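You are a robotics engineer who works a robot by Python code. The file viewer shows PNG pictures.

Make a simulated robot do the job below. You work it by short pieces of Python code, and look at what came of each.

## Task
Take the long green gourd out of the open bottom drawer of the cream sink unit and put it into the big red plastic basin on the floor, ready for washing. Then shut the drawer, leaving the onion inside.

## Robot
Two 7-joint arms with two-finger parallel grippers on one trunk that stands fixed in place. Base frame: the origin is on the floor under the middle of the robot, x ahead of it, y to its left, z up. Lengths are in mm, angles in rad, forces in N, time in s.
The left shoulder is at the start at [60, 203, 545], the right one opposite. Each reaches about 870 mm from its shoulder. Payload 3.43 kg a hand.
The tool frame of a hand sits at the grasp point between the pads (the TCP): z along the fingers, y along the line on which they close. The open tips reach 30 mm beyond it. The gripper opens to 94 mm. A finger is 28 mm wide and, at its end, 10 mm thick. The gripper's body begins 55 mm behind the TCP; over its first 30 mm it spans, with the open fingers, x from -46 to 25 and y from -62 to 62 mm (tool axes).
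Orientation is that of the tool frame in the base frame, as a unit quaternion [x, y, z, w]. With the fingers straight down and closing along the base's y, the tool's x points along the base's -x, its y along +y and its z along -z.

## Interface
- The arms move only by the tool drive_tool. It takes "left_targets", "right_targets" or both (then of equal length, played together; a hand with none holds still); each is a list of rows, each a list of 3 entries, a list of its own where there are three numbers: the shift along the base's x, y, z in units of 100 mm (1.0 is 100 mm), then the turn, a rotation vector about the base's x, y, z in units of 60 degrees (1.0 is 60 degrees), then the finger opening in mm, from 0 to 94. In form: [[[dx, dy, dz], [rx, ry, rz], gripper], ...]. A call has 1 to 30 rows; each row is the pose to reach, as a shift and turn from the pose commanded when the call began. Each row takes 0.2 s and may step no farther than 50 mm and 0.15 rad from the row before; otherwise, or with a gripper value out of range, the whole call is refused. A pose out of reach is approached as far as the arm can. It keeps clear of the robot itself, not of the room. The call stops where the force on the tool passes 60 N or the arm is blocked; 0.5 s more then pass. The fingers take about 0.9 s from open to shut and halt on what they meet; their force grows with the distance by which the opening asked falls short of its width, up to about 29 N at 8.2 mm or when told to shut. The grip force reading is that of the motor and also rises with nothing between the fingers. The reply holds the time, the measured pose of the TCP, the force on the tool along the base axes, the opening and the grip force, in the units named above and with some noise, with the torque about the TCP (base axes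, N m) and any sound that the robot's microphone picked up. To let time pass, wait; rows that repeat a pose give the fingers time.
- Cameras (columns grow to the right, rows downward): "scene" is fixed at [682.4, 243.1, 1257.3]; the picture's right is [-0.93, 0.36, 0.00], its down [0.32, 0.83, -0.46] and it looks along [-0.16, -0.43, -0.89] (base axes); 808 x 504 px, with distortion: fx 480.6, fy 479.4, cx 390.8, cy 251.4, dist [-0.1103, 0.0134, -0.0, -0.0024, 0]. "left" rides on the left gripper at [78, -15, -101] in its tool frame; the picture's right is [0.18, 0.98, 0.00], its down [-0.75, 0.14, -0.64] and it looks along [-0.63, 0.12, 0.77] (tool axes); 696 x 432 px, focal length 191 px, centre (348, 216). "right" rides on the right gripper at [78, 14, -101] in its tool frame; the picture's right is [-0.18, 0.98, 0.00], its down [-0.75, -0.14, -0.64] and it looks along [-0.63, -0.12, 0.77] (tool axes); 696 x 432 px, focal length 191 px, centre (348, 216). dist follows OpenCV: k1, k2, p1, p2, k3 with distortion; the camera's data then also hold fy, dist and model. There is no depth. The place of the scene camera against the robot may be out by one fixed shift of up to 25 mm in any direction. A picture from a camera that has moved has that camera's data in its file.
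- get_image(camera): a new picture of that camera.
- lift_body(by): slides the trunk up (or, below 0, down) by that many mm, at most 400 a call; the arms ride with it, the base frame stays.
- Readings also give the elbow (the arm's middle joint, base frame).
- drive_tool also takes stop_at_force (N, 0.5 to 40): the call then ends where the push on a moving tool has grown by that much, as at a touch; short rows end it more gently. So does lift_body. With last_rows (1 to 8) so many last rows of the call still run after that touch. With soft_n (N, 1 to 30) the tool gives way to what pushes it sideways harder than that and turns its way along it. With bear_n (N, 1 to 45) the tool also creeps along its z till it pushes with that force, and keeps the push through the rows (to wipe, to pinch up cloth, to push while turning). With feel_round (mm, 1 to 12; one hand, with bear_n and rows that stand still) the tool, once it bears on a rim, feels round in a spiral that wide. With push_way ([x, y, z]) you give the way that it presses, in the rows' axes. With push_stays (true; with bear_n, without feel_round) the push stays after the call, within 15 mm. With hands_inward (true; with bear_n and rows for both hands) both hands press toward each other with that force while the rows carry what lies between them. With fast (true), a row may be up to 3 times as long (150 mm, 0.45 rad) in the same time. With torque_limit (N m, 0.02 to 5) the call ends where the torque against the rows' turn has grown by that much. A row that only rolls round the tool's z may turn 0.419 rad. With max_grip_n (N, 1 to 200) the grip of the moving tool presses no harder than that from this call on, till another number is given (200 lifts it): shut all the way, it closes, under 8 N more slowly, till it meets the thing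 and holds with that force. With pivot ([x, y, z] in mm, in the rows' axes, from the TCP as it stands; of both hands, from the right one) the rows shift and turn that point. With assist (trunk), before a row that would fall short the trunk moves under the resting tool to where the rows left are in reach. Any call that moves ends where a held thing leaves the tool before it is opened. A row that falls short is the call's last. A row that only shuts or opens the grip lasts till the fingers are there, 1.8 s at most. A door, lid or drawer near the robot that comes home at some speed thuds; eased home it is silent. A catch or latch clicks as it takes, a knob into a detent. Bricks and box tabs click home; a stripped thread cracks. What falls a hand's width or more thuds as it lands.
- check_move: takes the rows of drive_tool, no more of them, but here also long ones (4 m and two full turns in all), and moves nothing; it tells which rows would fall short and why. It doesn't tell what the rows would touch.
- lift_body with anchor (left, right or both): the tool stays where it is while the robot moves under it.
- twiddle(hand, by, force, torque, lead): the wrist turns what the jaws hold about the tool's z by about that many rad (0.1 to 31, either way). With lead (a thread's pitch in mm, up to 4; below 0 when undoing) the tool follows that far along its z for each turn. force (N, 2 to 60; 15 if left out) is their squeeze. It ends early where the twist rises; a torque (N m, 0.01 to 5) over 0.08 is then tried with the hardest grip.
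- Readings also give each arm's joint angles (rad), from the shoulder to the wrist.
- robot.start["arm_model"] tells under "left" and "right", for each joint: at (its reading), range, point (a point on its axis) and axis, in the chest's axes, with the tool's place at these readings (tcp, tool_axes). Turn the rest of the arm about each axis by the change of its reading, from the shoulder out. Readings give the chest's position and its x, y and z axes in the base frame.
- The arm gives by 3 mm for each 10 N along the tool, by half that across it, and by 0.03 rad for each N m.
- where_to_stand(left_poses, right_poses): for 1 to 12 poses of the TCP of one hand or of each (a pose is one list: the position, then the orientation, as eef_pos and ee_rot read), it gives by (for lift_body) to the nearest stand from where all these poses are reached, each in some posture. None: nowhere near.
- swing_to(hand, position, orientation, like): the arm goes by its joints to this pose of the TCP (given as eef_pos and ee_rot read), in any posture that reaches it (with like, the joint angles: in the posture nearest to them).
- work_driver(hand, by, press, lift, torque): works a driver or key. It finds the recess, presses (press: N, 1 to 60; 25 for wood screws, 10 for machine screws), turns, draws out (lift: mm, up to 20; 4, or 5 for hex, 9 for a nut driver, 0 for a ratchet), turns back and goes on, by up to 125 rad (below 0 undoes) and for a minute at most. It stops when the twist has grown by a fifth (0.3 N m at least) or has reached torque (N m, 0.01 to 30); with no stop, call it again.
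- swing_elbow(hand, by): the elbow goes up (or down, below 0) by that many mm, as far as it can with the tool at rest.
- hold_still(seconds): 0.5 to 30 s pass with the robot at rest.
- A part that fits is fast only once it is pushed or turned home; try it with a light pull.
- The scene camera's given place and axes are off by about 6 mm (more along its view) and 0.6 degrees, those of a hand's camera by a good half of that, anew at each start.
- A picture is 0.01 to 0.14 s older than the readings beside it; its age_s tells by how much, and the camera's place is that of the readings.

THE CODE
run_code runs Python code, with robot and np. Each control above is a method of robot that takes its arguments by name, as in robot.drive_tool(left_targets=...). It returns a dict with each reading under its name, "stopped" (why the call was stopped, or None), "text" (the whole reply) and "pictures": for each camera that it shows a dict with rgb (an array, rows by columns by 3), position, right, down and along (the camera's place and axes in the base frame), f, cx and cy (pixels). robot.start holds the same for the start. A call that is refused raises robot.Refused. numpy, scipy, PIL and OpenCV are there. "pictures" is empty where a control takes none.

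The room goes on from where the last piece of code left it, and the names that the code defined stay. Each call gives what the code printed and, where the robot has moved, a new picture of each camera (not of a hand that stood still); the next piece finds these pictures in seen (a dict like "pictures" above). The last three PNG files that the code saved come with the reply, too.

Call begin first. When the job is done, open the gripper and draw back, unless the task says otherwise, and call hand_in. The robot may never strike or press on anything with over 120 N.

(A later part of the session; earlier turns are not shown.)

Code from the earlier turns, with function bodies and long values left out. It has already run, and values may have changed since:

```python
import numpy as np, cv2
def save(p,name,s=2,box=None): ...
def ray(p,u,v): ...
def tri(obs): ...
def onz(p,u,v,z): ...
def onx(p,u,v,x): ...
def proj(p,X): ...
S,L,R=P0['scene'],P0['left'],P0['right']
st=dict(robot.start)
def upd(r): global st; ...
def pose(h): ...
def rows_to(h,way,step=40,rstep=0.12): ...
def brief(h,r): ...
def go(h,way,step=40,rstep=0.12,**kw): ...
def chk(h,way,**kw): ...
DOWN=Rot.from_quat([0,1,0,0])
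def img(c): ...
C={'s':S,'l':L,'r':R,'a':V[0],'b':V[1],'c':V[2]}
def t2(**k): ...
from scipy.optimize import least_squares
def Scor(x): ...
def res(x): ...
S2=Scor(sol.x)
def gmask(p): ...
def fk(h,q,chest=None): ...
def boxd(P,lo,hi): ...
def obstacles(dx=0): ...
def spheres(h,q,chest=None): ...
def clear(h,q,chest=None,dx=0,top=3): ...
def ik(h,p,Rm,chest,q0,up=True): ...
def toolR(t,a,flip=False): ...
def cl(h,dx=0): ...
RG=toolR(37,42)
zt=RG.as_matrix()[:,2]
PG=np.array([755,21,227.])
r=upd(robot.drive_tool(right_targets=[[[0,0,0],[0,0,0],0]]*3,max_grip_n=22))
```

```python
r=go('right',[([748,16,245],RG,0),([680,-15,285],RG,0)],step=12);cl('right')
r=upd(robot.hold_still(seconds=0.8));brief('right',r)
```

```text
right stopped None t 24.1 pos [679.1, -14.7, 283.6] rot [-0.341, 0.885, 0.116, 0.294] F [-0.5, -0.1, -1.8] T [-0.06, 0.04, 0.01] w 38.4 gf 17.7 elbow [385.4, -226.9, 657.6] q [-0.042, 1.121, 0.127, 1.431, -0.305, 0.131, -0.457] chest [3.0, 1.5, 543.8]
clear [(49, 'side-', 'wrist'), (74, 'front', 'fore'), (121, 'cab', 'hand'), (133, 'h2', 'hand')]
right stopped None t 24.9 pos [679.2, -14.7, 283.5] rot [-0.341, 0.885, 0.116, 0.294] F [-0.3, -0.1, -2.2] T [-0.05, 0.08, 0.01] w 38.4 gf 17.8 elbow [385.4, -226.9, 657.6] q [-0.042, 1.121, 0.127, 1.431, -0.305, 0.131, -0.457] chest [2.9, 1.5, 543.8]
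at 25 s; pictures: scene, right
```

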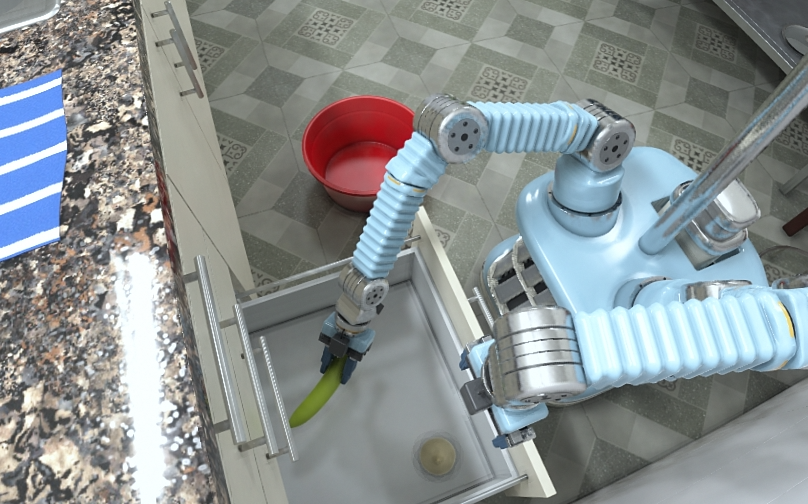

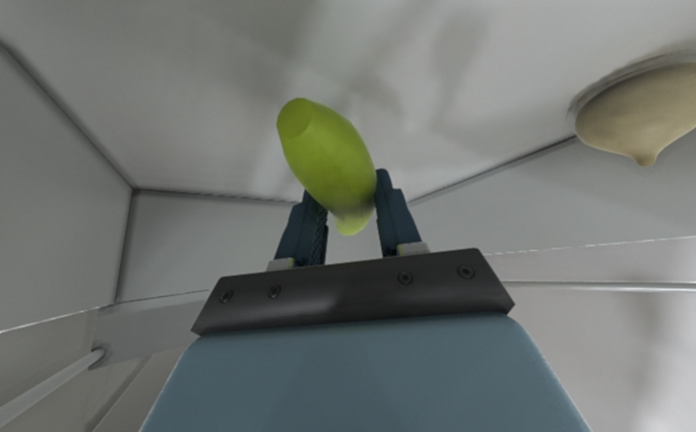

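```python
for p,Rr in (([650,25,225],RG),([670,25,225],RG),([690,45,224],toolR(0,42)),([670,45,224],toolR(0,42)),([670,45,224],toolR(10,42)),([400,-630,40],toolR(0,0)),([400,-630,40],toolR(10,-30))):
    q,e=ik('right',np.array(p),Rr.as_matrix(),st['chest position'],st['right_joint angles']);print(p,round(e,1),q.round(2),clear('right',q,st['chest position']),fk('right',q)[0][3].round())
```

```text
[650, 25, 225] 0.2 [-0.4   1.28 -0.35  1.46 -1.28 -0.28  0.9 ] [(28, 'front', 'fore'), (71, 'hnd', 'fore'), (80, 'side-', 'wrist')] [ 378. -112.  646.]
[670, 25, 225] 0.2 [-0.38  1.31 -0.35  1.36  1.63  0.27 -2.01] [(36, 'front', 'fore'), (77, 'side-', 'wrist'), (81, 'hnd', 'fore')] [ 382. -114.  634.]
[690, 45, 224] 17.4 [-0.31  1.74 -0.09  0.24 -0.26  1.25 -0.33] [(-10, 'front', 'fore'), (36, 'hnd', 'fore'), (78, 'h2', 'wrist')] [378. -80. 488.]
[670, 45, 224] 2.8 [-0.35  1.72 -0.32  0.32 -0.01  1.22 -0.35] [(0, 'front', 'fore'), (44, 'hnd', 'fore'), (82, 'h2', 'wrist')] [379. -75. 501.]
[670, 45, 224] 0.4 [-0.41  1.5  -0.33  0.83  0.09  0.79 -0.43] [(47, 'front', 'fore'), (93, 'hnd', 'fore'), (105, 'h2', 'wrist')] [382. -81. 579.]
[400, -630, 40] 0.4 [ 0.89  1.35 -0.22  0.93 -0.    0.59 -0.9 ] [(211, 'front', 'elbow'), (259, 'side-', 'elbow'), (322, 'hnd', 'upper')] [ 272. -470.  488.]
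[400, -630, 40] 0.3 [ 0.9   1.28 -0.22  1.13  0.24  0.29 -0.63] [(225, 'front', 'elbow'), (276, 'side-', 'elbow'), (325, 'hnd', 'upper')] [ 267. -478.  511.]
at 25 s; pictures: none, as the robot has not moved
```

```python
chk('right',[([668,0,245],RG,0),([668,0,223],RG,0)],step=10)
r=go('right',[([668,0,240],RG,0)],step=10);cl('right')
if clear('right',st['right_joint angles'],st['chest position'])[0][0]>28:
    r=go('right',[([668,0,222],RG,0)],step=3,stop_at_force=2.5);cl('right')
```

```text
every row is in reach
right stopped None t 26.4 pos [668.9, 1.1, 242.0] rot [-0.338, 0.885, 0.114, 0.299] F [0.8, -0.6, -2.1] T [-0.04, 0.09, 0.03] w 38.4 gf 18.9 elbow [390.8, -208.8, 635.2] q [-0.072, 1.206, 0.084, 1.429, -0.298, 0.028, -0.438] chest [3.0, 1.5, 543.8]
clear [(42, 'side-', 'wrist'), (46, 'front', 'fore'), (107, 'hnd', 'fore'), (152, 'cab', 'hand')]
right stopped stopped in row 7 (right hand): the force on the tool changed by as much as was asked; the commanded pose now lies on the row's line, as far along as the tool got t 28.5 pos [668.9, -1.2, 223.9] rot [-0.342, 0.885, 0.115, 0.295] F [0.4, -0.1, -0.8] T [-0.04, 0.1, -0.01] w 38.4 gf 17.6 elbow [395.5, -211.9, 624.6] q [-0.049, 1.243, 0.096, 1.407, -0.314, 0.023, -0.452] chest [2.9, 1.5, 543.8]
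clear [(37, 'side-', 'wrist'), (38, 'front', 'fore'), (102, 'hnd', 'fore'), (163, 'cab', 'hand')]
at 28 s; pictures: scene, right
```

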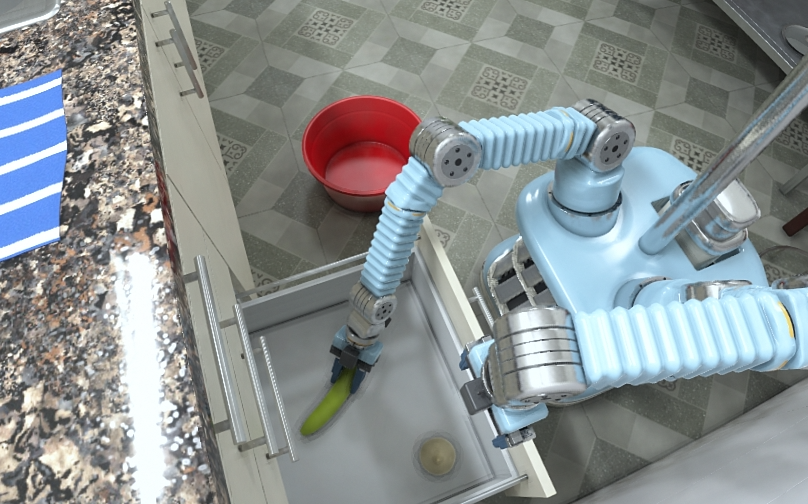

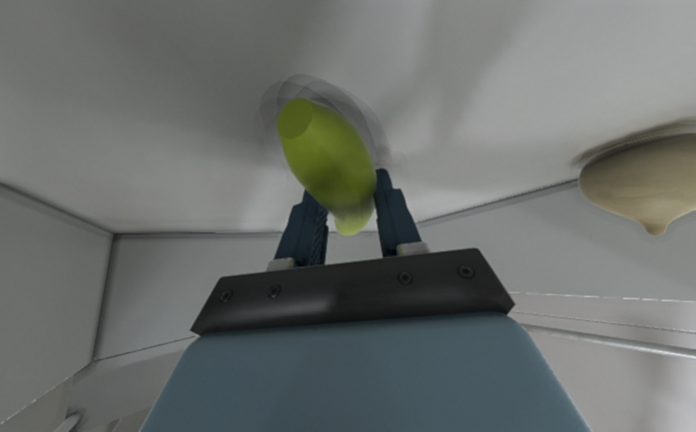

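```python
r=upd(robot.drive_tool(right_targets=[[[0,0,0],[0,0,0],55],[[0,0,0],[0,0,0],72]]))
RG2=toolR(12,40)
r=go('right',[([670,0,250],RG,72),([685,15,265],RG2,72)],step=12,rstep=0.07);cl('right')
p=img('right');s=img('scene');s2=dict(S2);s2['rgb']=s['rgb']
for nm,pp in (('r',p),('s',s2)):
    vv,uu=np.nonzero(gmask(pp));pts=np.array([onz(pp,u,v,210)[:2] for u,v in zip(uu,vv)])
    a=np.array([np.cos(np.radians(40)),np.sin(np.radians(40))]);n=np.array([-a[1],a[0]]);o=np.array([695,20])
    s_=(pts-o)@a;t=(pts-o)@n
    print(nm,s_.min().round(),s_.max().round())
    for s0 in range(-90,110,30):
        m=abs(s_-s0)<4
        if m.sum()>3: print('  ',s0,(o+a*s0+n*(t[m].min()+t[m].max())/2).round(),(t[m].max()-t[m].min()).round())
```

```text
right stopped None t 32.3 pos [683.4, 14.7, 265.3] rot [-0.342, 0.934, 0.035, 0.099] F [0.2, 0.0, 0.8] T [0.04, 0.02, -0.02] w 72.6 gf 0.0 elbow [387.1, -127.0, 613.8] q [-0.29, 1.353, -0.082, 0.922, -0.241, 0.78, -0.29] chest [2.9, 1.7, 543.8]
clear [(77, 'h2', 'wrist'), (83, 'front', 'fore'), (98, 'cab', 'hand'), (109, 'side-', 'cam')]
r -102.0 118.0
   -90 [629. -42.] 30.0
   -60 [650. -20.] 40.0
   -30 [671.   2.] 40.0
   0 [694.  21.] 37.0
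   30 [718.  39.] 35.0
   60 [744.  55.] 36.0
   90 [772.  69.] 30.0
s -21.0 113.0
   0 [694.  21.] 34.0
   30 [720.  37.] 36.0
   60 [746.  52.] 34.0
   90 [774.  66.] 30.0
at 32 s; pictures: scene, right
```

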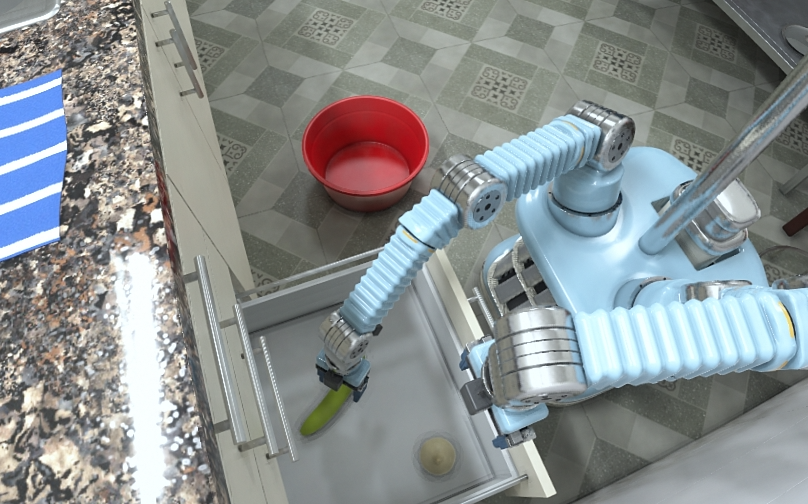

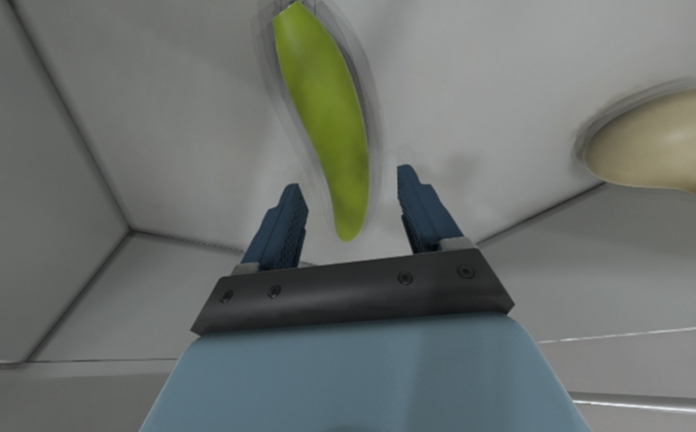

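```python
RG2=toolR(12,38)
r=go('right',[([689,17,242],RG2,72)],step=8,stop_at_force=4);cl('right')
if not r['stopped'] and clear('right',st['right_joint angles'],st['chest position'])[0][0]>35:
    r=go('right',[([691,19,226],RG2,72)],step=3,stop_at_force=3);cl('right')
    if r['stopped']:
        upd(robot.drive_tool(right_targets=[[[0,0,0.02],[0,0,0],72]]))
    r=upd(robot.drive_tool(right_targets=[[[0,0,0],[0,0,0],0]]*3,max_grip_n=22));brief('right',r)
```

```text
right stopped None t 33.7 pos [689.9, 17.2, 241.9] rot [-0.324, 0.941, 0.033, 0.096] F [0.4, 0.3, 0.1] T [0.02, 0.01, 0.03] w 72.6 gf 0.0 elbow [393.6, -118.8, 586.8] q [-0.281, 1.433, -0.089, 0.822, -0.234, 0.799, -0.264] chest [2.9, 1.7, 543.8]
clear [(63, 'front', 'fore'), (81, 'h2', 'wrist'), (108, 'cab', 'wrist'), (113, 'hnd', 'fore')]
right stopped None t 35.4 pos [691.2, 20.0, 225.6] rot [-0.323, 0.94, 0.037, 0.099] F [-0.2, 0.9, 0.6] T [-0.01, 0.0, 0.0] w 72.6 gf 0.1 elbow [393.9, -117.4, 573.2] q [-0.267, 1.475, -0.086, 0.784, -0.232, 0.789, -0.271] chest [2.9, 1.7, 543.8]
clear [(50, 'front', 'fore'), (90, 'h2', 'wrist'), (100, 'hnd', 'fore'), (108, 'cab', 'wrist')]
right stopped None t 37.3 pos [691.5, 20.5, 225.4] rot [-0.324, 0.94, 0.034, 0.1] F [-0.6, 0.6, 0.2] T [0.04, -0.03, -0.02] w 37.7 gf 18.0 elbow [391.4, -114.5, 571.2] q [-0.271, 1.477, -0.089, 0.782, -0.234, 0.789, -0.267] chest [2.9, 1.7, 543.8]
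at 37 s; pictures: scene, right
```

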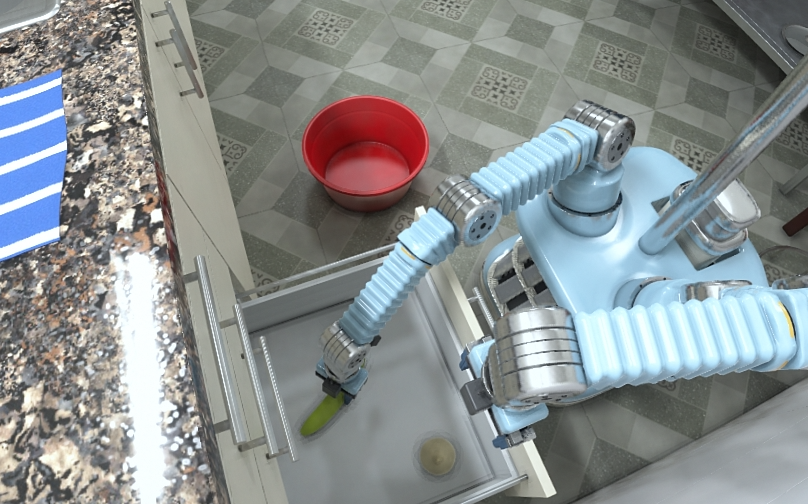

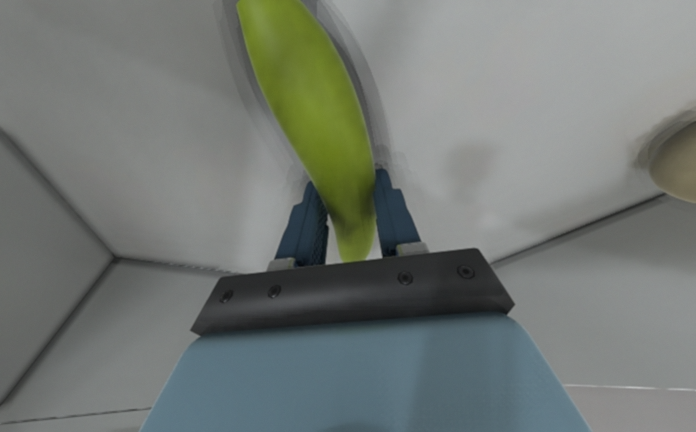

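```python
r=go('right',[([685,17,250],RG2,0),([620,-20,310],RG2,0)],step=15);cl('right')
if not r['stopped'] and r['right_grip_width']>30:
    r=go('right',[([605,-50,540],RG2,0)],step=22);cl('right')
```

```text
right stopped None t 39.7 pos [618.9, -21.9, 310.8] rot [-0.324, 0.94, 0.033, 0.099] F [-0.3, -0.6, -1.6] T [-0.02, 0.01, -0.01] w 37.7 gf 17.4 elbow [359.8, -155.8, 709.3] q [-0.337, 1.044, -0.133, 1.428, -0.26, 0.585, -0.206] chest [2.9, 1.6, 543.8]
clear [(58, 'front', 'cam'), (77, 'side-', 'cam'), (80, 'hnd', 'cam'), (126, 'h2', 'hand')]
right stopped None t 42.6 pos [605.4, -50.4, 541.6] rot [-0.324, 0.94, 0.033, 0.099] F [-0.4, 0.5, -1.9] T [0.01, 0.03, 0.02] w 37.7 gf 18.0 elbow [284.6, -199.3, 806.9] q [-0.41, 0.668, -0.094, 1.349, -0.236, 1.049, -0.244] chest [2.8, 1.5, 543.8]
clear [(111, 'h3', 'hand'), (135, 'h2', 'hand'), (148, 'cab', 'hand'), (158, 'h4', 'wrist')]
at 43 s; pictures: scene, right
```

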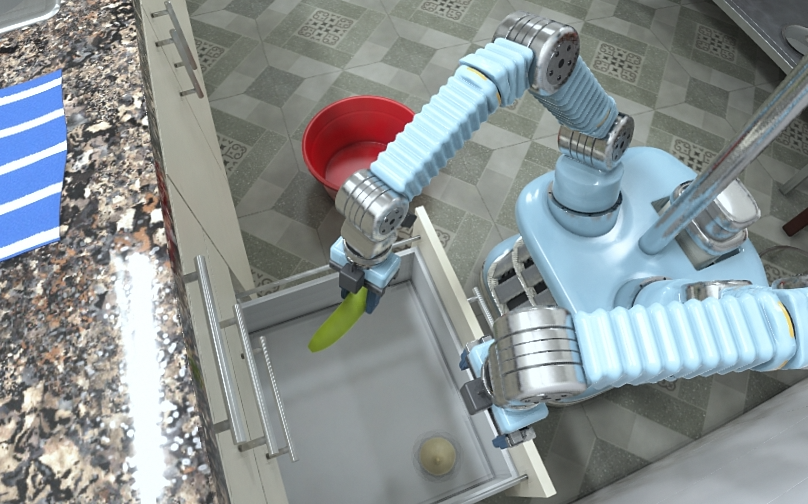

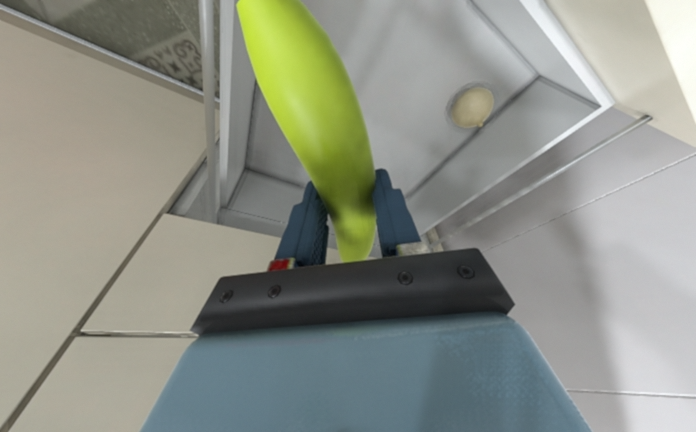

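```python
RB=toolR(12,-35)
way=[([520,-400,530],toolR(12,0),0),([410,-620,400],RB,0)]
chk('right',way+[([400,-632,35],RB,0)])
r=go('right',way,step=28,rstep=0.08);cl('right')
B=[img('right')]
```

```text
every row is in reach
right stopped None t 47.7 pos [411.9, -621.8, 396.0] rot [0.3, 0.948, -0.031, 0.102] F [-0.1, 0.1, -1.1] T [0.0, 0.03, -0.03] w 37.7 gf 17.7 elbow [209.6, -397.8, 787.3] q [0.489, 0.452, -0.473, 1.63, 0.082, 0.621, -0.346] chest [0.9, 0.1, 544.3]
clear [(303, 'front', 'cam'), (335, 'hnd', 'upper'), (345, 'cab', 'hand'), (345, 'cab2', 'hand')]
at 48 s; pictures: scene, right
```

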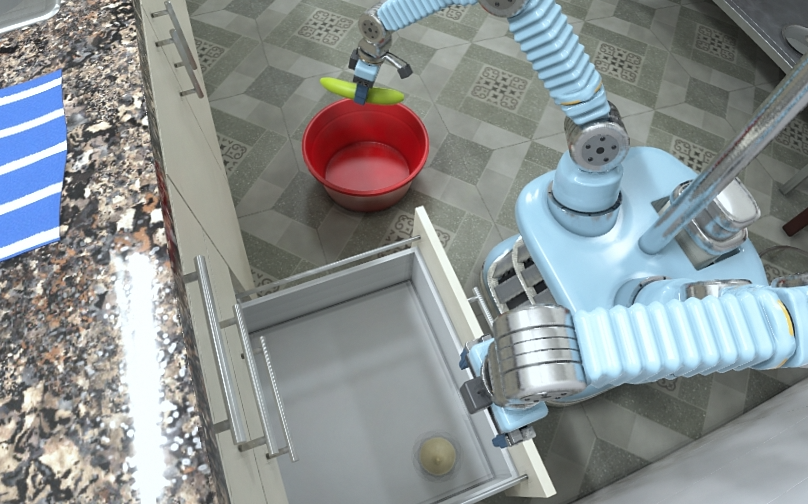

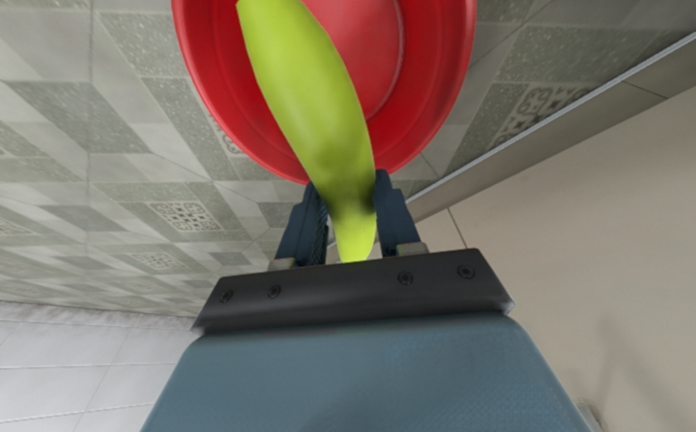

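```python
rimB=[(172,0),(183,60),(215,122),(260,165),(300,183),(400,170),(440,127),(467,70),(477,10)]
rimS=[(u/2,v/2) for u,v in [(604,295),(858,290),(735,190),(735,393),(640,222),(825,220),(640,362),(825,360)]]
rimR=[(u/2,v/2) for u,v in [(222,0),(300,160),(470,262),(577,130),(545,225),(380,228),(545,10)]]
def fr(x):
    return np.concatenate([[np.linalg.norm(onz(p,u,v,x[2])[:2]-x[:2])-x[3] for u,v in pts] for p,pts in((B[0],rimB),(S2,rimS),(R,rimR))])
s=least_squares(fr,[403,-635,185,187],diff_step=1e-2);print(s.x.round(),s.fun.round())
botR=[(u/2,v/2) for u,v in [(375,40),(400,130),(450,188),(510,206),(555,180),(567,130)]]
botS=[(u/2,v/2) for u,v in [(651,345),(680,300),(735,282),(795,300),(820,345)]]
for p,pts in((R,botR),(S2,botS),(B[0],[(398,0),(404,40),(395,85),(370,120)])):
    print([np.linalg.norm(onz(p,u,v,6)[:2]-s.x[:2]).round() for u,v in pts])
BC=s.x[:2]
r=go('right',[([BC[0]-6,BC[1]+4,230],RB,0)],step=22);cl('right')
```

```text
[ 407. -636.  181.  184.] [-6. -4. -4. -5. -7.  0. -4. -2. -1.  3. -1. 15.  0. 12. 10. -2.  0. -5.
 -2.  1.  5. -2. -5.  2.]
[np.float64(137.0), np.float64(140.0), np.float64(145.0), np.float64(142.0), np.float64(139.0), np.float64(133.0)]
[np.float64(144.0), np.float64(157.0), np.float64(161.0), np.float64(154.0), np.float64(137.0)]
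[np.float64(138.0), np.float64(139.0), np.float64(141.0), np.float64(147.0)]
right stopped None t 50.2 pos [398.4, -630.1, 231.8] rot [0.299, 0.948, -0.029, 0.101] F [-0.5, -0.1, -1.9] T [0.0, 0.01, -0.02] w 37.7 gf 18.0 elbow [246.2, -452.7, 691.5] q [0.744, 0.768, -0.291, 1.585, 0.201, 0.33, -0.499] chest [0.9, -0.1, 544.3]
clear [(283, 'front', 'upper'), (335, 'hnd', 'upper'), (337, 'side-', 'upper'), (357, 'cab2', 'hand')]
at 50 s; pictures: scene, right
```

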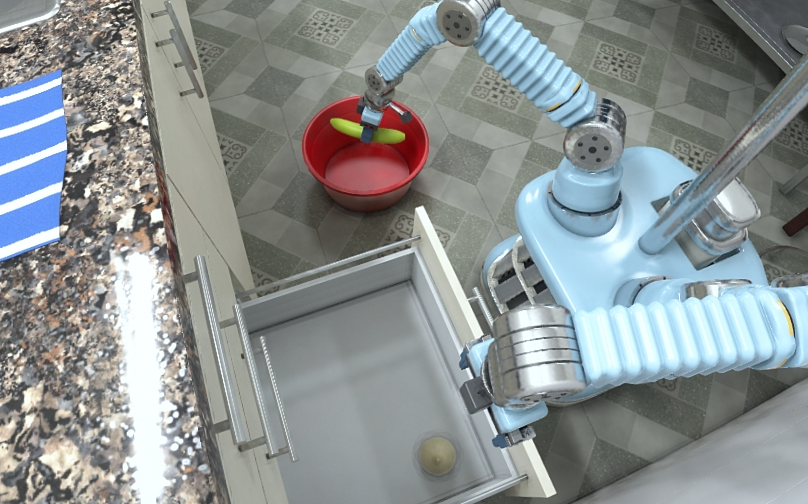

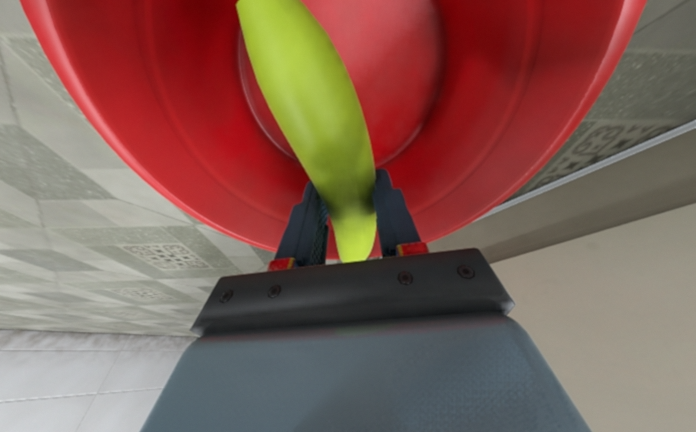

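```python
r=go('right',[([406,-636,170],RB,0),([406,-636,75],RB,0)],step=15,stop_at_force=4);cl('right')
if not r['stopped']:
    r=go('right',[([406,-636,30],RB,0)],step=3,stop_at_force=2.5);cl('right')
    r=upd(robot.hold_still(seconds=0.6));brief('right',r)
```

```text
right stopped None t 56.8 pos [407.2, -634.4, 75.1] rot [0.301, 0.948, -0.033, 0.098] F [-0.6, -0.5, -1.7] T [0.06, 0.0, 0.01] w 37.7 gf 17.7 elbow [268.3, -478.2, 549.4] q [0.864, 1.176, -0.215, 1.253, 0.213, 0.243, -0.511] chest [1.0, -0.1, 544.3]
clear [(237, 'front', 'elbow'), (293, 'side-', 'elbow'), (330, 'hnd', 'upper'), (347, 'cab2', 'hand')]
right stopped stopped in row 13 (right hand): the force on the tool changed by as much as was asked; the commanded pose now lies on the row's line, as far along as the tool got t 60.0 pos [406.1, -635.8, 44.3] rot [0.3, 0.948, -0.032, 0.098] F [-0.1, -0.2, -2.1] T [-0.02, 0.0, -0.04] w 37.7 gf 18.6 elbow [268.6, -476.1, 517.7] q [0.89, 1.267, -0.208, 1.152, 0.209, 0.25, -0.511] chest [1.0, -0.1, 544.3]
clear [(228, 'front', 'elbow'), (280, 'side-', 'elbow'), (328, 'hnd', 'upper'), (349, 'cab2', 'hand')]
right stopped None t 60.6 pos [406.2, -635.9, 44.5] rot [0.3, 0.948, -0.032, 0.098] F [0.5, 0.0, -1.8] T [0.02, -0.01, -0.01] w 37.7 gf 18.3 elbow [268.6, -476.1, 517.7] q [0.89, 1.267, -0.206, 1.152, 0.209, 0.25, -0.511] chest [1.0, -0.1, 544.3]
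at 61 s; pictures: scene, right
```

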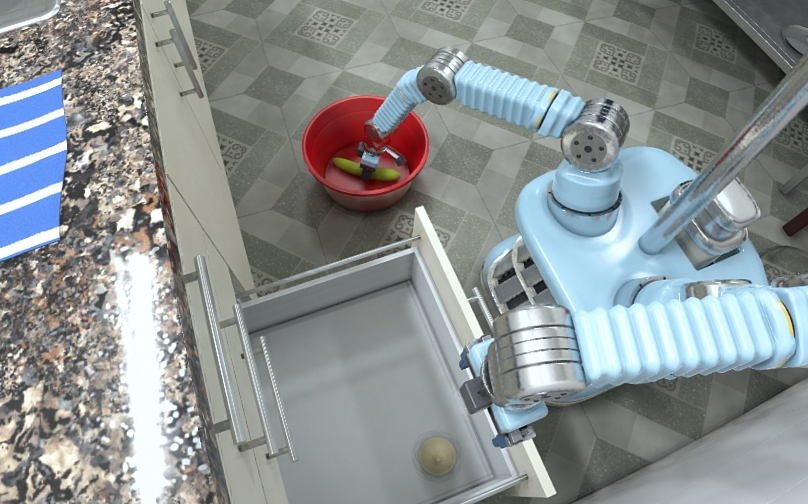

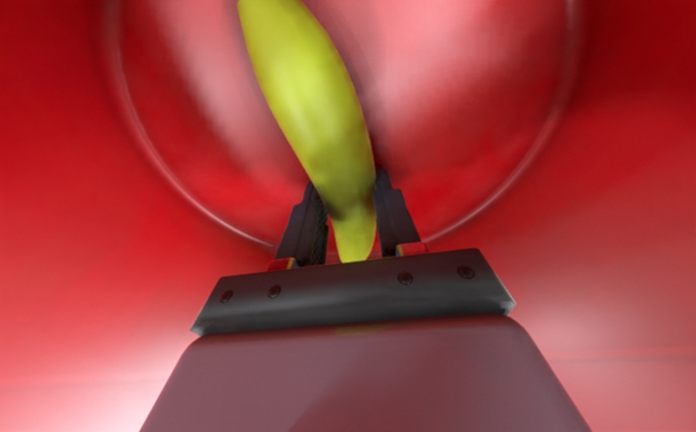

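```python
r=go('right',[([406,-636,37],RB,0)],step=1.5,stop_at_force=4)
r=upd(robot.hold_still(seconds=0.6));brief('right',r)
```

```text
right stopped stopped in row 3 (right hand): the force on the tool changed by as much as was asked; the commanded pose now lies on the row's line, as far along as the tool got t 61.8 pos [405.9, -635.8, 44.2] rot [0.3, 0.948, -0.032, 0.101] F [0.5, -0.4, 1.1] T [-0.02, -0.06, -0.02] w 37.7 gf 17.9 elbow [268.6, -476.1, 517.7] q [0.892, 1.267, -0.204, 1.154, 0.209, 0.246, -0.515] chest [0.9, -0.0, 544.3]
right stopped None t 62.4 pos [405.9, -635.8, 44.2] rot [0.3, 0.948, -0.032, 0.101] F [-0.1, -0.2, 1.2] T [-0.01, -0.07, -0.01] w 37.7 gf 17.9 elbow [268.6, -476.1, 517.7] q [0.892, 1.267, -0.204, 1.154, 0.209, 0.246, -0.515] chest [0.9, -0.0, 544.3]
at 62 s; pictures: scene
```

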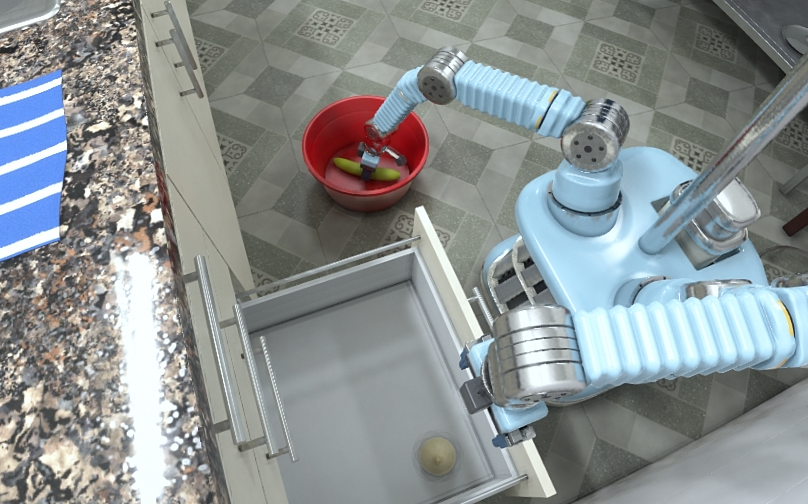

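```python
r=upd(robot.drive_tool(right_targets=[[[0,0,0],[0,0,0],52],[[0,0,0.01],[0,0,0],70]]))
r=go('right',[([405,-635,100],RB,70)],step=12)
r=go('right',[([400,-625,400],RB,70)],step=30);cl('right')
```

```text
right stopped None t 64.8 pos [405.2, -636.1, 100.0] rot [0.296, 0.949, -0.032, 0.099] F [0.0, 0.4, -0.9] T [0.0, 0.04, 0.0] w 69.7 gf 0.1 elbow [267.3, -478.2, 574.3] q [0.86, 1.105, -0.209, 1.325, 0.197, 0.241, -0.515] chest [0.9, -0.0, 544.3]
right stopped None t 67.7 pos [399.8, -625.6, 400.3] rot [0.301, 0.948, -0.029, 0.102] F [-0.3, -0.7, -0.3] T [0.0, -0.02, -0.03] w 69.7 gf 0.0 elbow [200.1, -399.8, 791.3] q [0.55, 0.426, -0.421, 1.644, 0.051, 0.625, -0.346] chest [0.8, 0.1, 544.3]
clear [(311, 'front', 'cam'), (335, 'hnd', 'upper'), (356, 'side-', 'cam'), (358, 'cab', 'hand')]
at 68 s; pictures: scene, right
```

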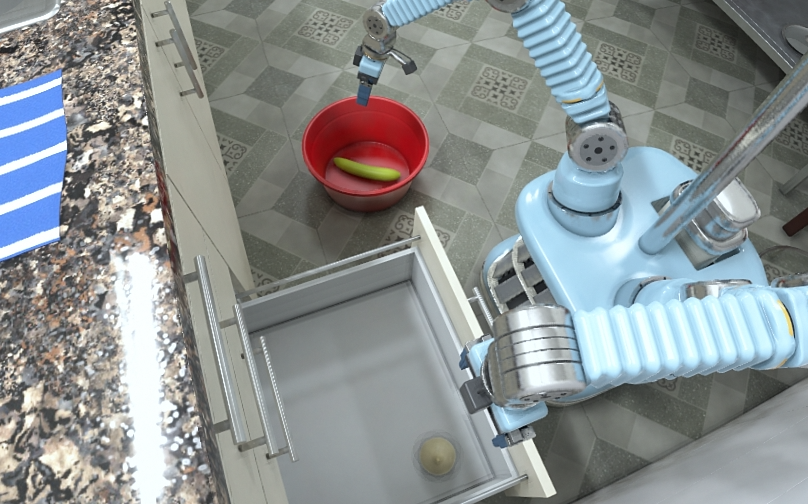

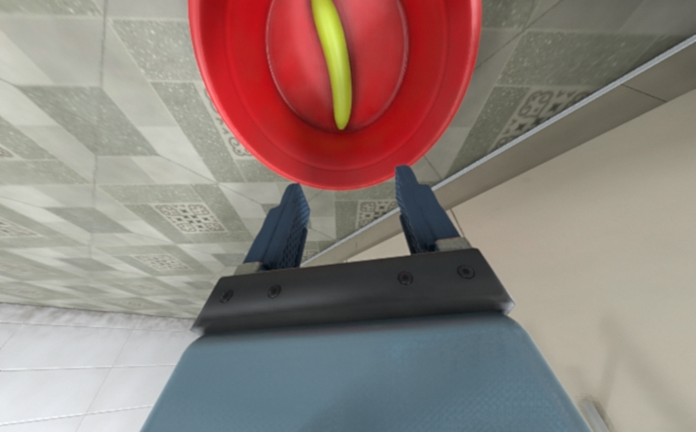

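```python
way=[([400,-450,560],toolR(15,-15),40),([350,-150,560],toolR(15,0),40)]
chk('right',way+[([335,40,540],toolR(18,0),40),([335,40,375],toolR(18,0),40),([550,40,375],toolR(45,0),40),([760,40,372],toolR(45,0),40)],step=60,rstep=.3)
r=go('right',way,step=30,rstep=0.08);cl('right')
H=[img('right')]
save(H[0],'h0.png')
```

```text
every row is in reach
right stopped None t 72.7 pos [350.5, -148.5, 557.9] rot [-0.001, 0.991, 0.0, 0.131] F [-0.1, -0.4, -0.9] T [0.01, 0.04, 0.02] w 39.8 gf 0.2 elbow [45.9, -316.8, 874.5] q [-0.166, -0.134, 0.293, 2.351, -0.504, 0.888, 0.723] chest [1.4, -0.2, 544.3]
clear [(181, 'front', 'hand'), (219, 'hnd', 'hand'), (244, 'side-', 'hand'), (393, 'h3', 'hand')]
at 73 s; pictures: scene, right, h0.png
```

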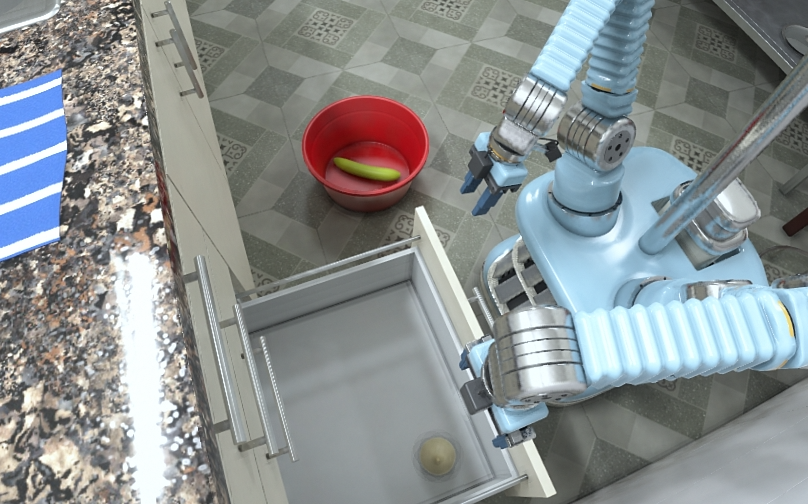

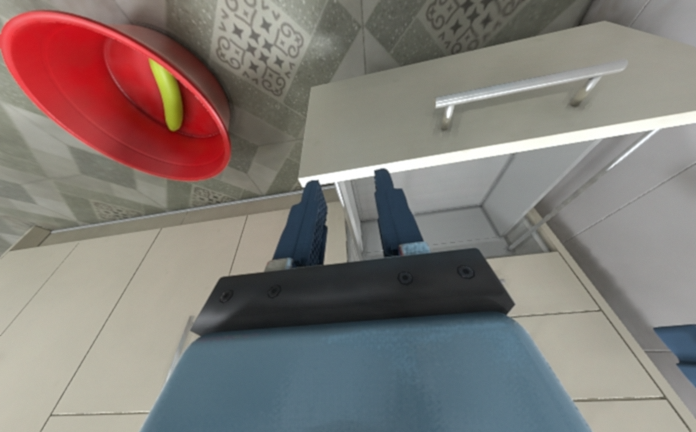

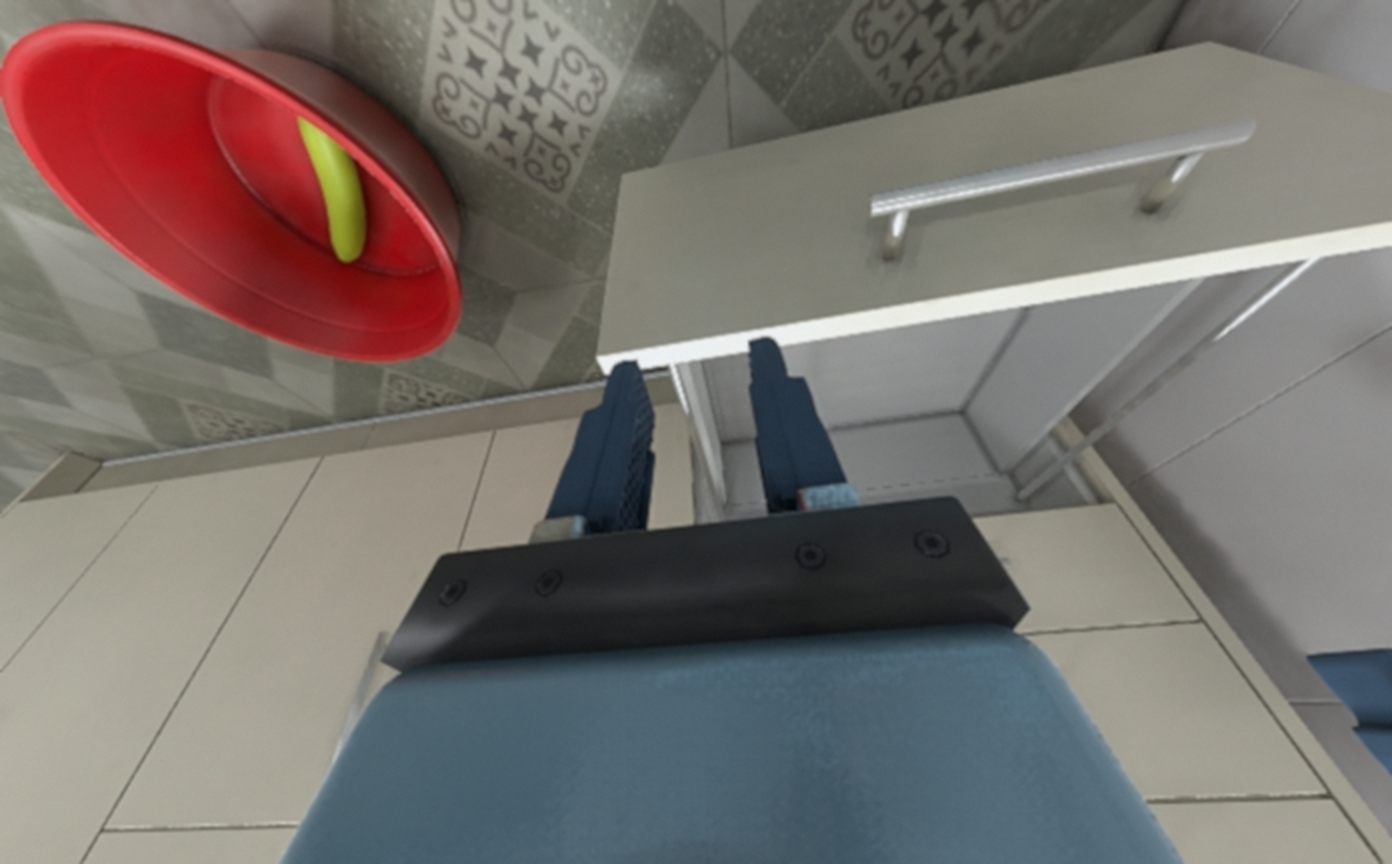

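```python
r=go('left',[([490,215,760],DOWN,94)],step=30);cl('left')
r=go('right',[([335,35,490],toolR(18,0),30)],step=25,rstep=0.08);cl('right')
H.append(img('right'));save(H[1],'h1.png')
```

```text
left stopped None t 74.0 pos [487.3, 214.7, 761.6] rot [0.0, 1.0, 0.001, 0.0] F [0.9, 0.5, -0.3] T [0.0, 0.03, 0.04] w 93.9 gf 0.1 elbow [193.1, 269.4, 854.8] q [-0.339, 0.314, -0.051, 1.098, -0.332, 1.82, 0.222] chest [1.4, -0.2, 544.3]
clear [(90, 'wall', 'elbow'), (232, 'h4', 'hand'), (238, 'top', 'hand'), (278, 'cab', 'hand')]
right stopped None t 76.1 pos [332.2, 35.0, 489.9] rot [0.002, 0.988, -0.001, 0.155] F [0.4, -0.5, -0.2] T [0.0, 0.0, 0.03] w 29.6 gf 0.2 elbow [192.4, -217.1, 862.6] q [-0.515, 0.393, 0.461, 2.262, -0.89, 0.859, 1.614] chest [1.5, 0.1, 544.3]
clear [(128, 'front', 'hand'), (153, 'hnd', 'hand'), (248, 'side-', 'hand'), (276, 'side+', 'hand')]
at 76 s; pictures: scene, right, left, h1.png
```

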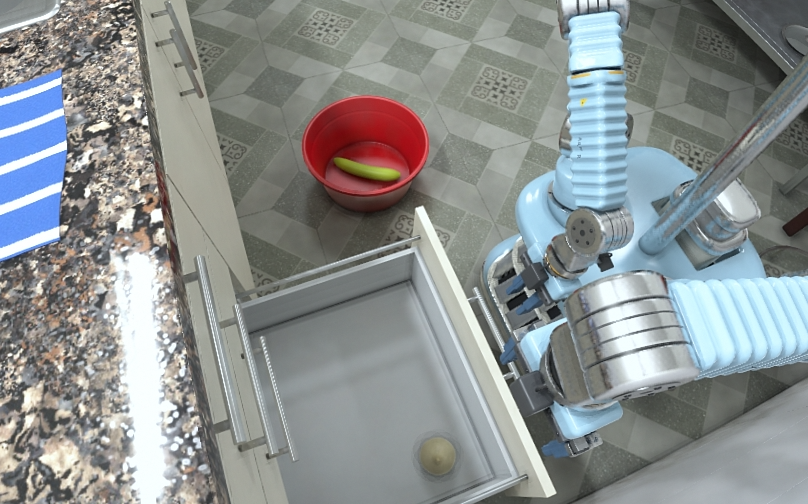

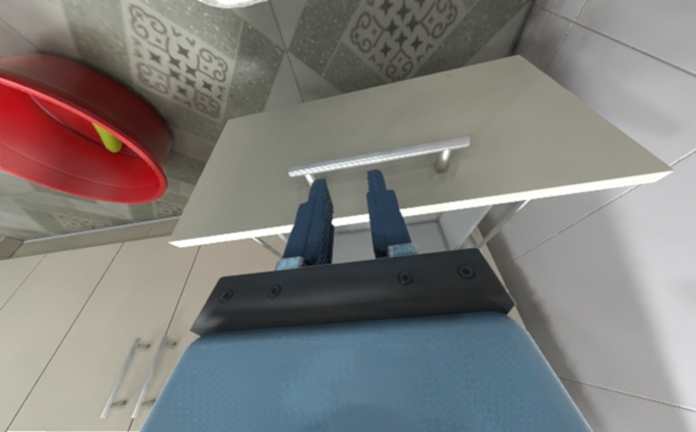

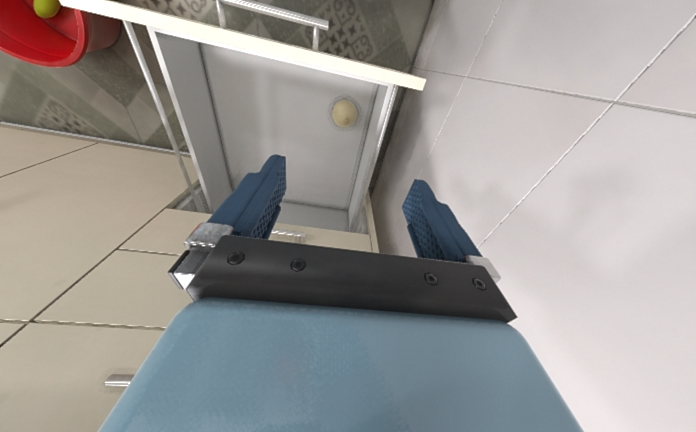

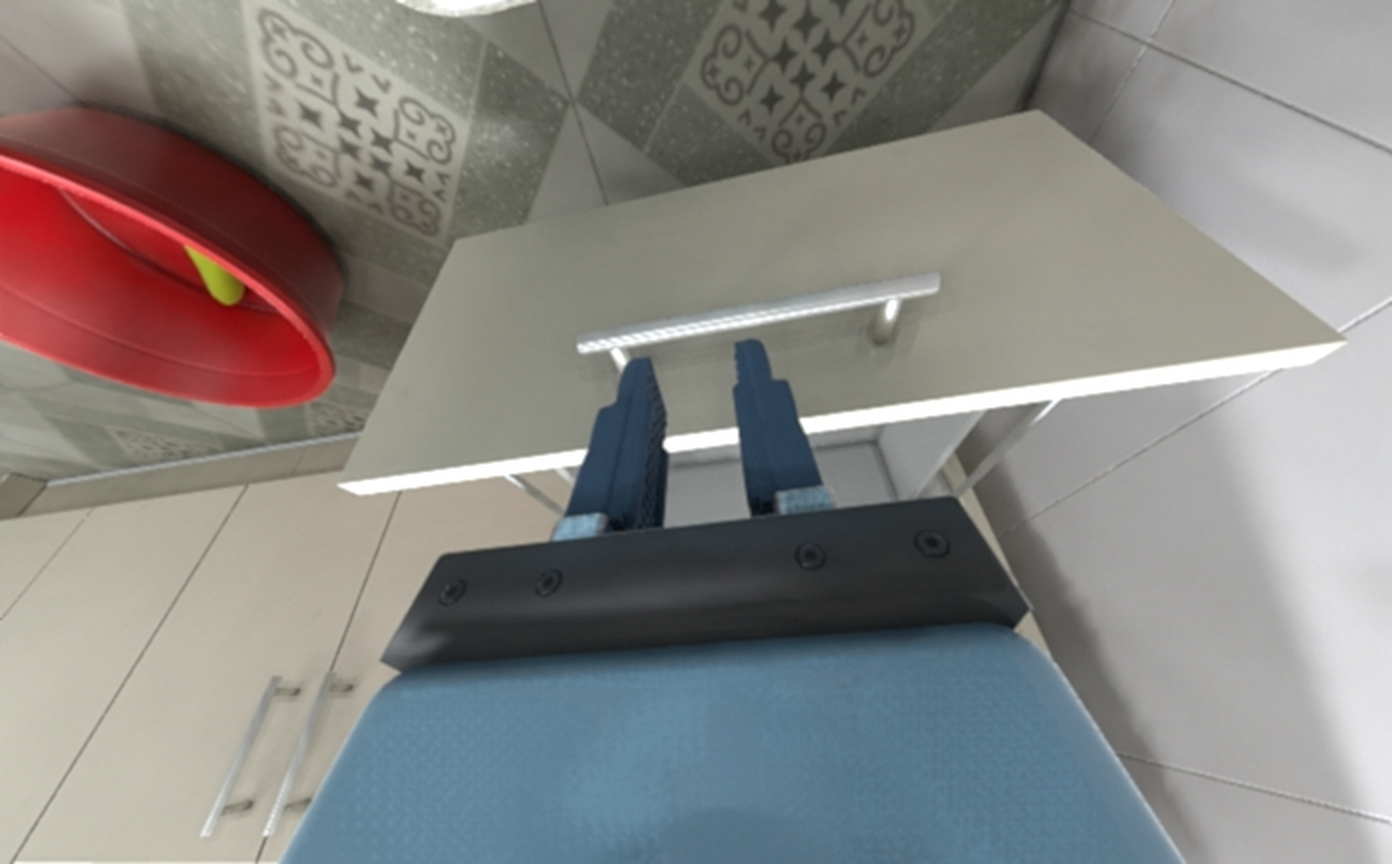

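```python
C['h']=H[0];C['i']=H[1];C['j']=seen['left'];C['s']=S2
print('h-',t2(h=(872,205),i=(578,344)),t2(h=(872,205),i=(578,344),s=(950,576)))
print('h+',t2(h=(1252,130),i=(939,283)),t2(h=(1252,130),i=(939,283),j=(656,48),l=(860,38)))
print('post base',t2(h=(1152,203),i=(880,336)))
print('top-',t2(h=(597,358),i=(338,485)))
print('bot-',t2(h=(622,174),i=(457,239)),'bot+',t2(h=(1208,42),i=(1038,110)))
print('top+',t2(i=(1346,341),j=(850,158),l=(1088,172)))
```

```text
h- (array([377.3, -36.4, 395.8]), [0.0, 0.0]) (array([375.5, -37.6, 398.7]), [0.2, 2.4, 2.4])
h+ (array([378.1, 162.6, 397. ]), [0.6, 0.6]) (array([376.7, 161.2, 398.5]), [0.8, 0.9, 2.6, 2.0])
post base (array([413.3, 141.2, 394. ]), [1.1, 1.1])
top- (array([ 419.5, -221.9,  441.6]), [0.6, 0.6])
bot- (array([ 418.3, -222.9,  152.3]), [1.0, 1.0]) bot+ (array([419.3, 350.7, 152.2]), [1.3, 1.3])
top+ (array([417. , 343.4, 444.4]), [0.2, 2.3, 2.4])
at 76 s; pictures: none, as the robot has not moved
```

```python
def bar(xb,t,y=55):
    a=np.radians(t);n=np.array([np.cos(a),0,np.sin(a)]);z=np.array([np.sin(a),0,-np.cos(a)])
    return (np.array([xb,y,397.])-21*n-5*z,toolR(t,0),24)
chk('right',[bar(355,20),bar(420,22),bar(600,48),bar(785,50)],step=50)
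r=go('right',[(bar(355,20)[0]+[0,0,60],toolR(20,0),24),bar(355,20)],step=15,stop_at_force=5);cl('right')
if not r['stopped']:
    r=go('right',[bar(392,20)],step=3,stop_at_force=3);cl('right')
```

```text
every row is in reach
right stopped None t 80.5 pos [333.2, 54.8, 396.2] rot [-0.001, 0.985, -0.002, 0.171] F [0.6, 0.4, 0.1] T [0.04, 0.0, 0.0] w 23.7 gf 0.0 elbow [238.4, -151.6, 836.0] q [-0.649, 0.644, 0.286, 2.32, -1.271, 0.693, 2.023] chest [1.6, 0.2, 544.3]
clear [(65, 'hnd', 'hand'), (66, 'front', 'hand'), (209, 'side-', 'hand'), (212, 'side+', 'hand')]
right stopped stopped in row 10 (right hand): the force on the tool changed by as much as was asked; the commanded pose now lies on the row's line, as far along as the tool got t 83.0 pos [356.7, 55.0, 394.2] rot [-0.001, 0.985, 0.001, 0.175] F [0.7, 0.3, 0.3] T [0.02, -0.02, 0.0] w 23.7 gf 0.0 elbow [247.4, -153.6, 828.0] q [-0.621, 0.66, 0.264, 2.274, -1.286, 0.684, 1.974] chest [1.6, 0.2, 544.3]
clear [(45, 'front', 'hand'), (55, 'hnd', 'hand'), (200, 'side-', 'hand'), (203, 'side+', 'hand')]
at 83 s; pictures: scene, right
```

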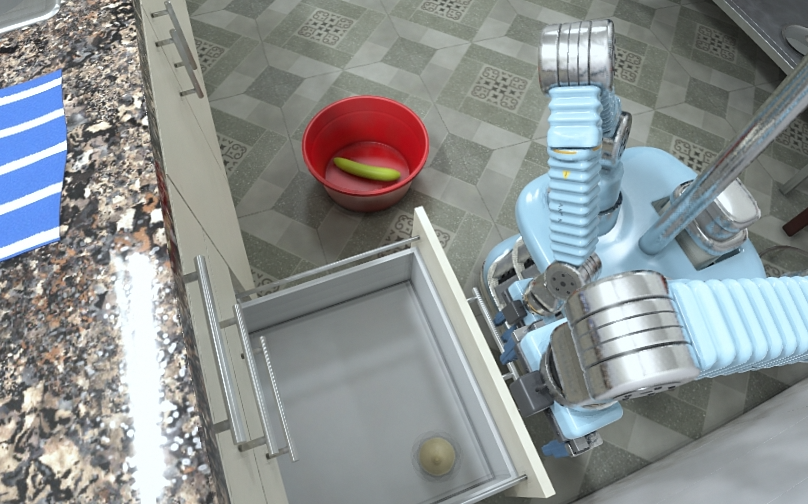

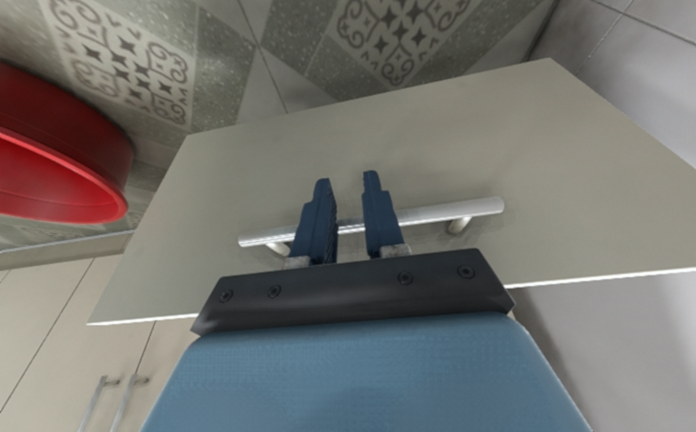

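```python
r=go('right',[bar(470,26)],step=5,stop_at_force=30)
print(clear('right',st['right_joint angles'],st['chest position'],dx=92))
```

```text
right stopped None t 87.3 pos [449.6, 55.2, 392.8] rot [-0.001, 0.975, 0.001, 0.224] F [-4.0, 0.7, -2.0] T [0.05, 0.03, -0.01] w 23.7 gf 0.1 elbow [276.1, -144.8, 808.6] q [-0.562, 0.737, 0.169, 2.089, -1.388, 0.665, 1.873] chest [1.7, 0.3, 544.3]
[(50, 'front', 'hand'), (55, 'hnd', 'hand'), (201, 'side-', 'hand')]
at 88 s; pictures: scene, right
```

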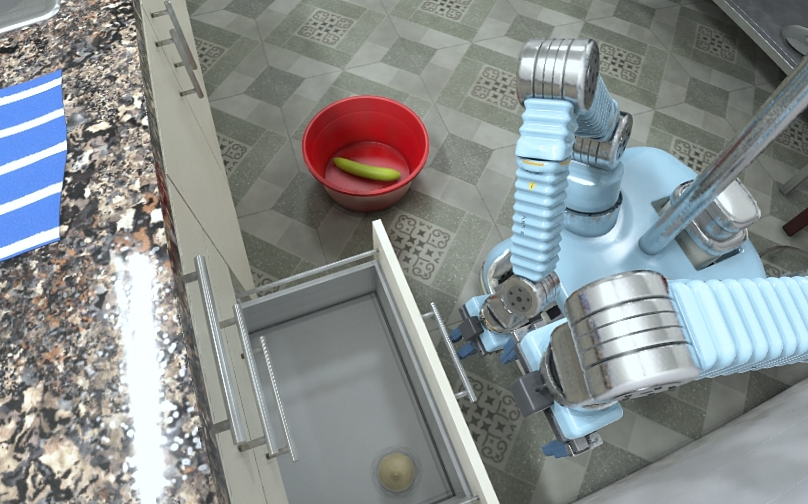

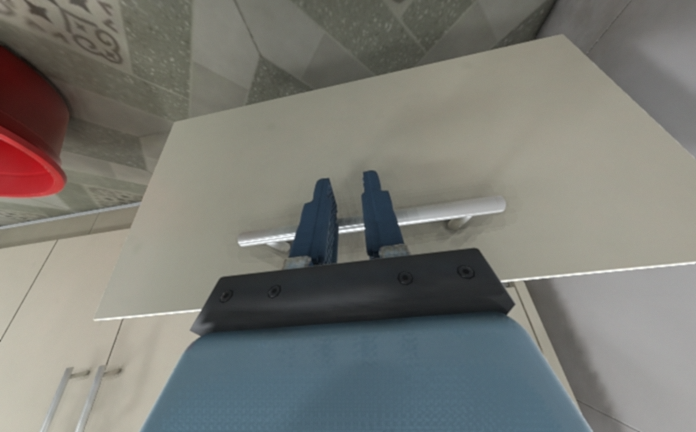

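```python
r=go('right',[bar(540,34),bar(600,42)],step=6,stop_at_force=25)
print(clear('right',st['right_joint angles'],st['chest position'],dx=222,top=5))
if not r['stopped']:
    r=go('right',[bar(660,48),bar(700,50)],step=6,stop_at_force=25)
    print(clear('right',st['right_joint angles'],st['chest position'],dx=322,top=5))
```

```text
right stopped None t 93.9 pos [580.3, 55.6, 385.7] rot [-0.001, 0.933, 0.001, 0.359] F [-2.9, 1.4, -2.8] T [0.01, 0.08, 0.04] w 23.7 gf 0.0 elbow [308.7, -124.0, 770.8] q [-0.55, 0.902, 0.016, 1.834, -1.791, 0.634, 2.075] chest [1.9, 0.3, 544.3]
[(56, 'hnd', 'hand'), (66, 'front', 'hand'), (200, 'h2', 'hand'), (206, 'side-', 'hand'), (210, 'side+', 'hand')]
right stopped None t 98.4 pos [680.8, 54.9, 382.5] rot [0.0, 0.906, 0.0, 0.423] F [-3.6, 0.0, -5.7] T [-0.05, 0.1, -0.05] w 23.8 gf 0.3 elbow [343.7, -111.3, 719.7] q [-0.487, 1.066, -0.031, 1.515, -1.88, 0.586, 2.026] chest [2.3, 0.7, 543.9]
[(56, 'hnd', 'hand'), (73, 'front', 'hand'), (115, 'h2', 'hand'), (149, 'cab', 'hand'), (208, 'side-', 'hand')]
at 98 s; pictures: scene, right
```

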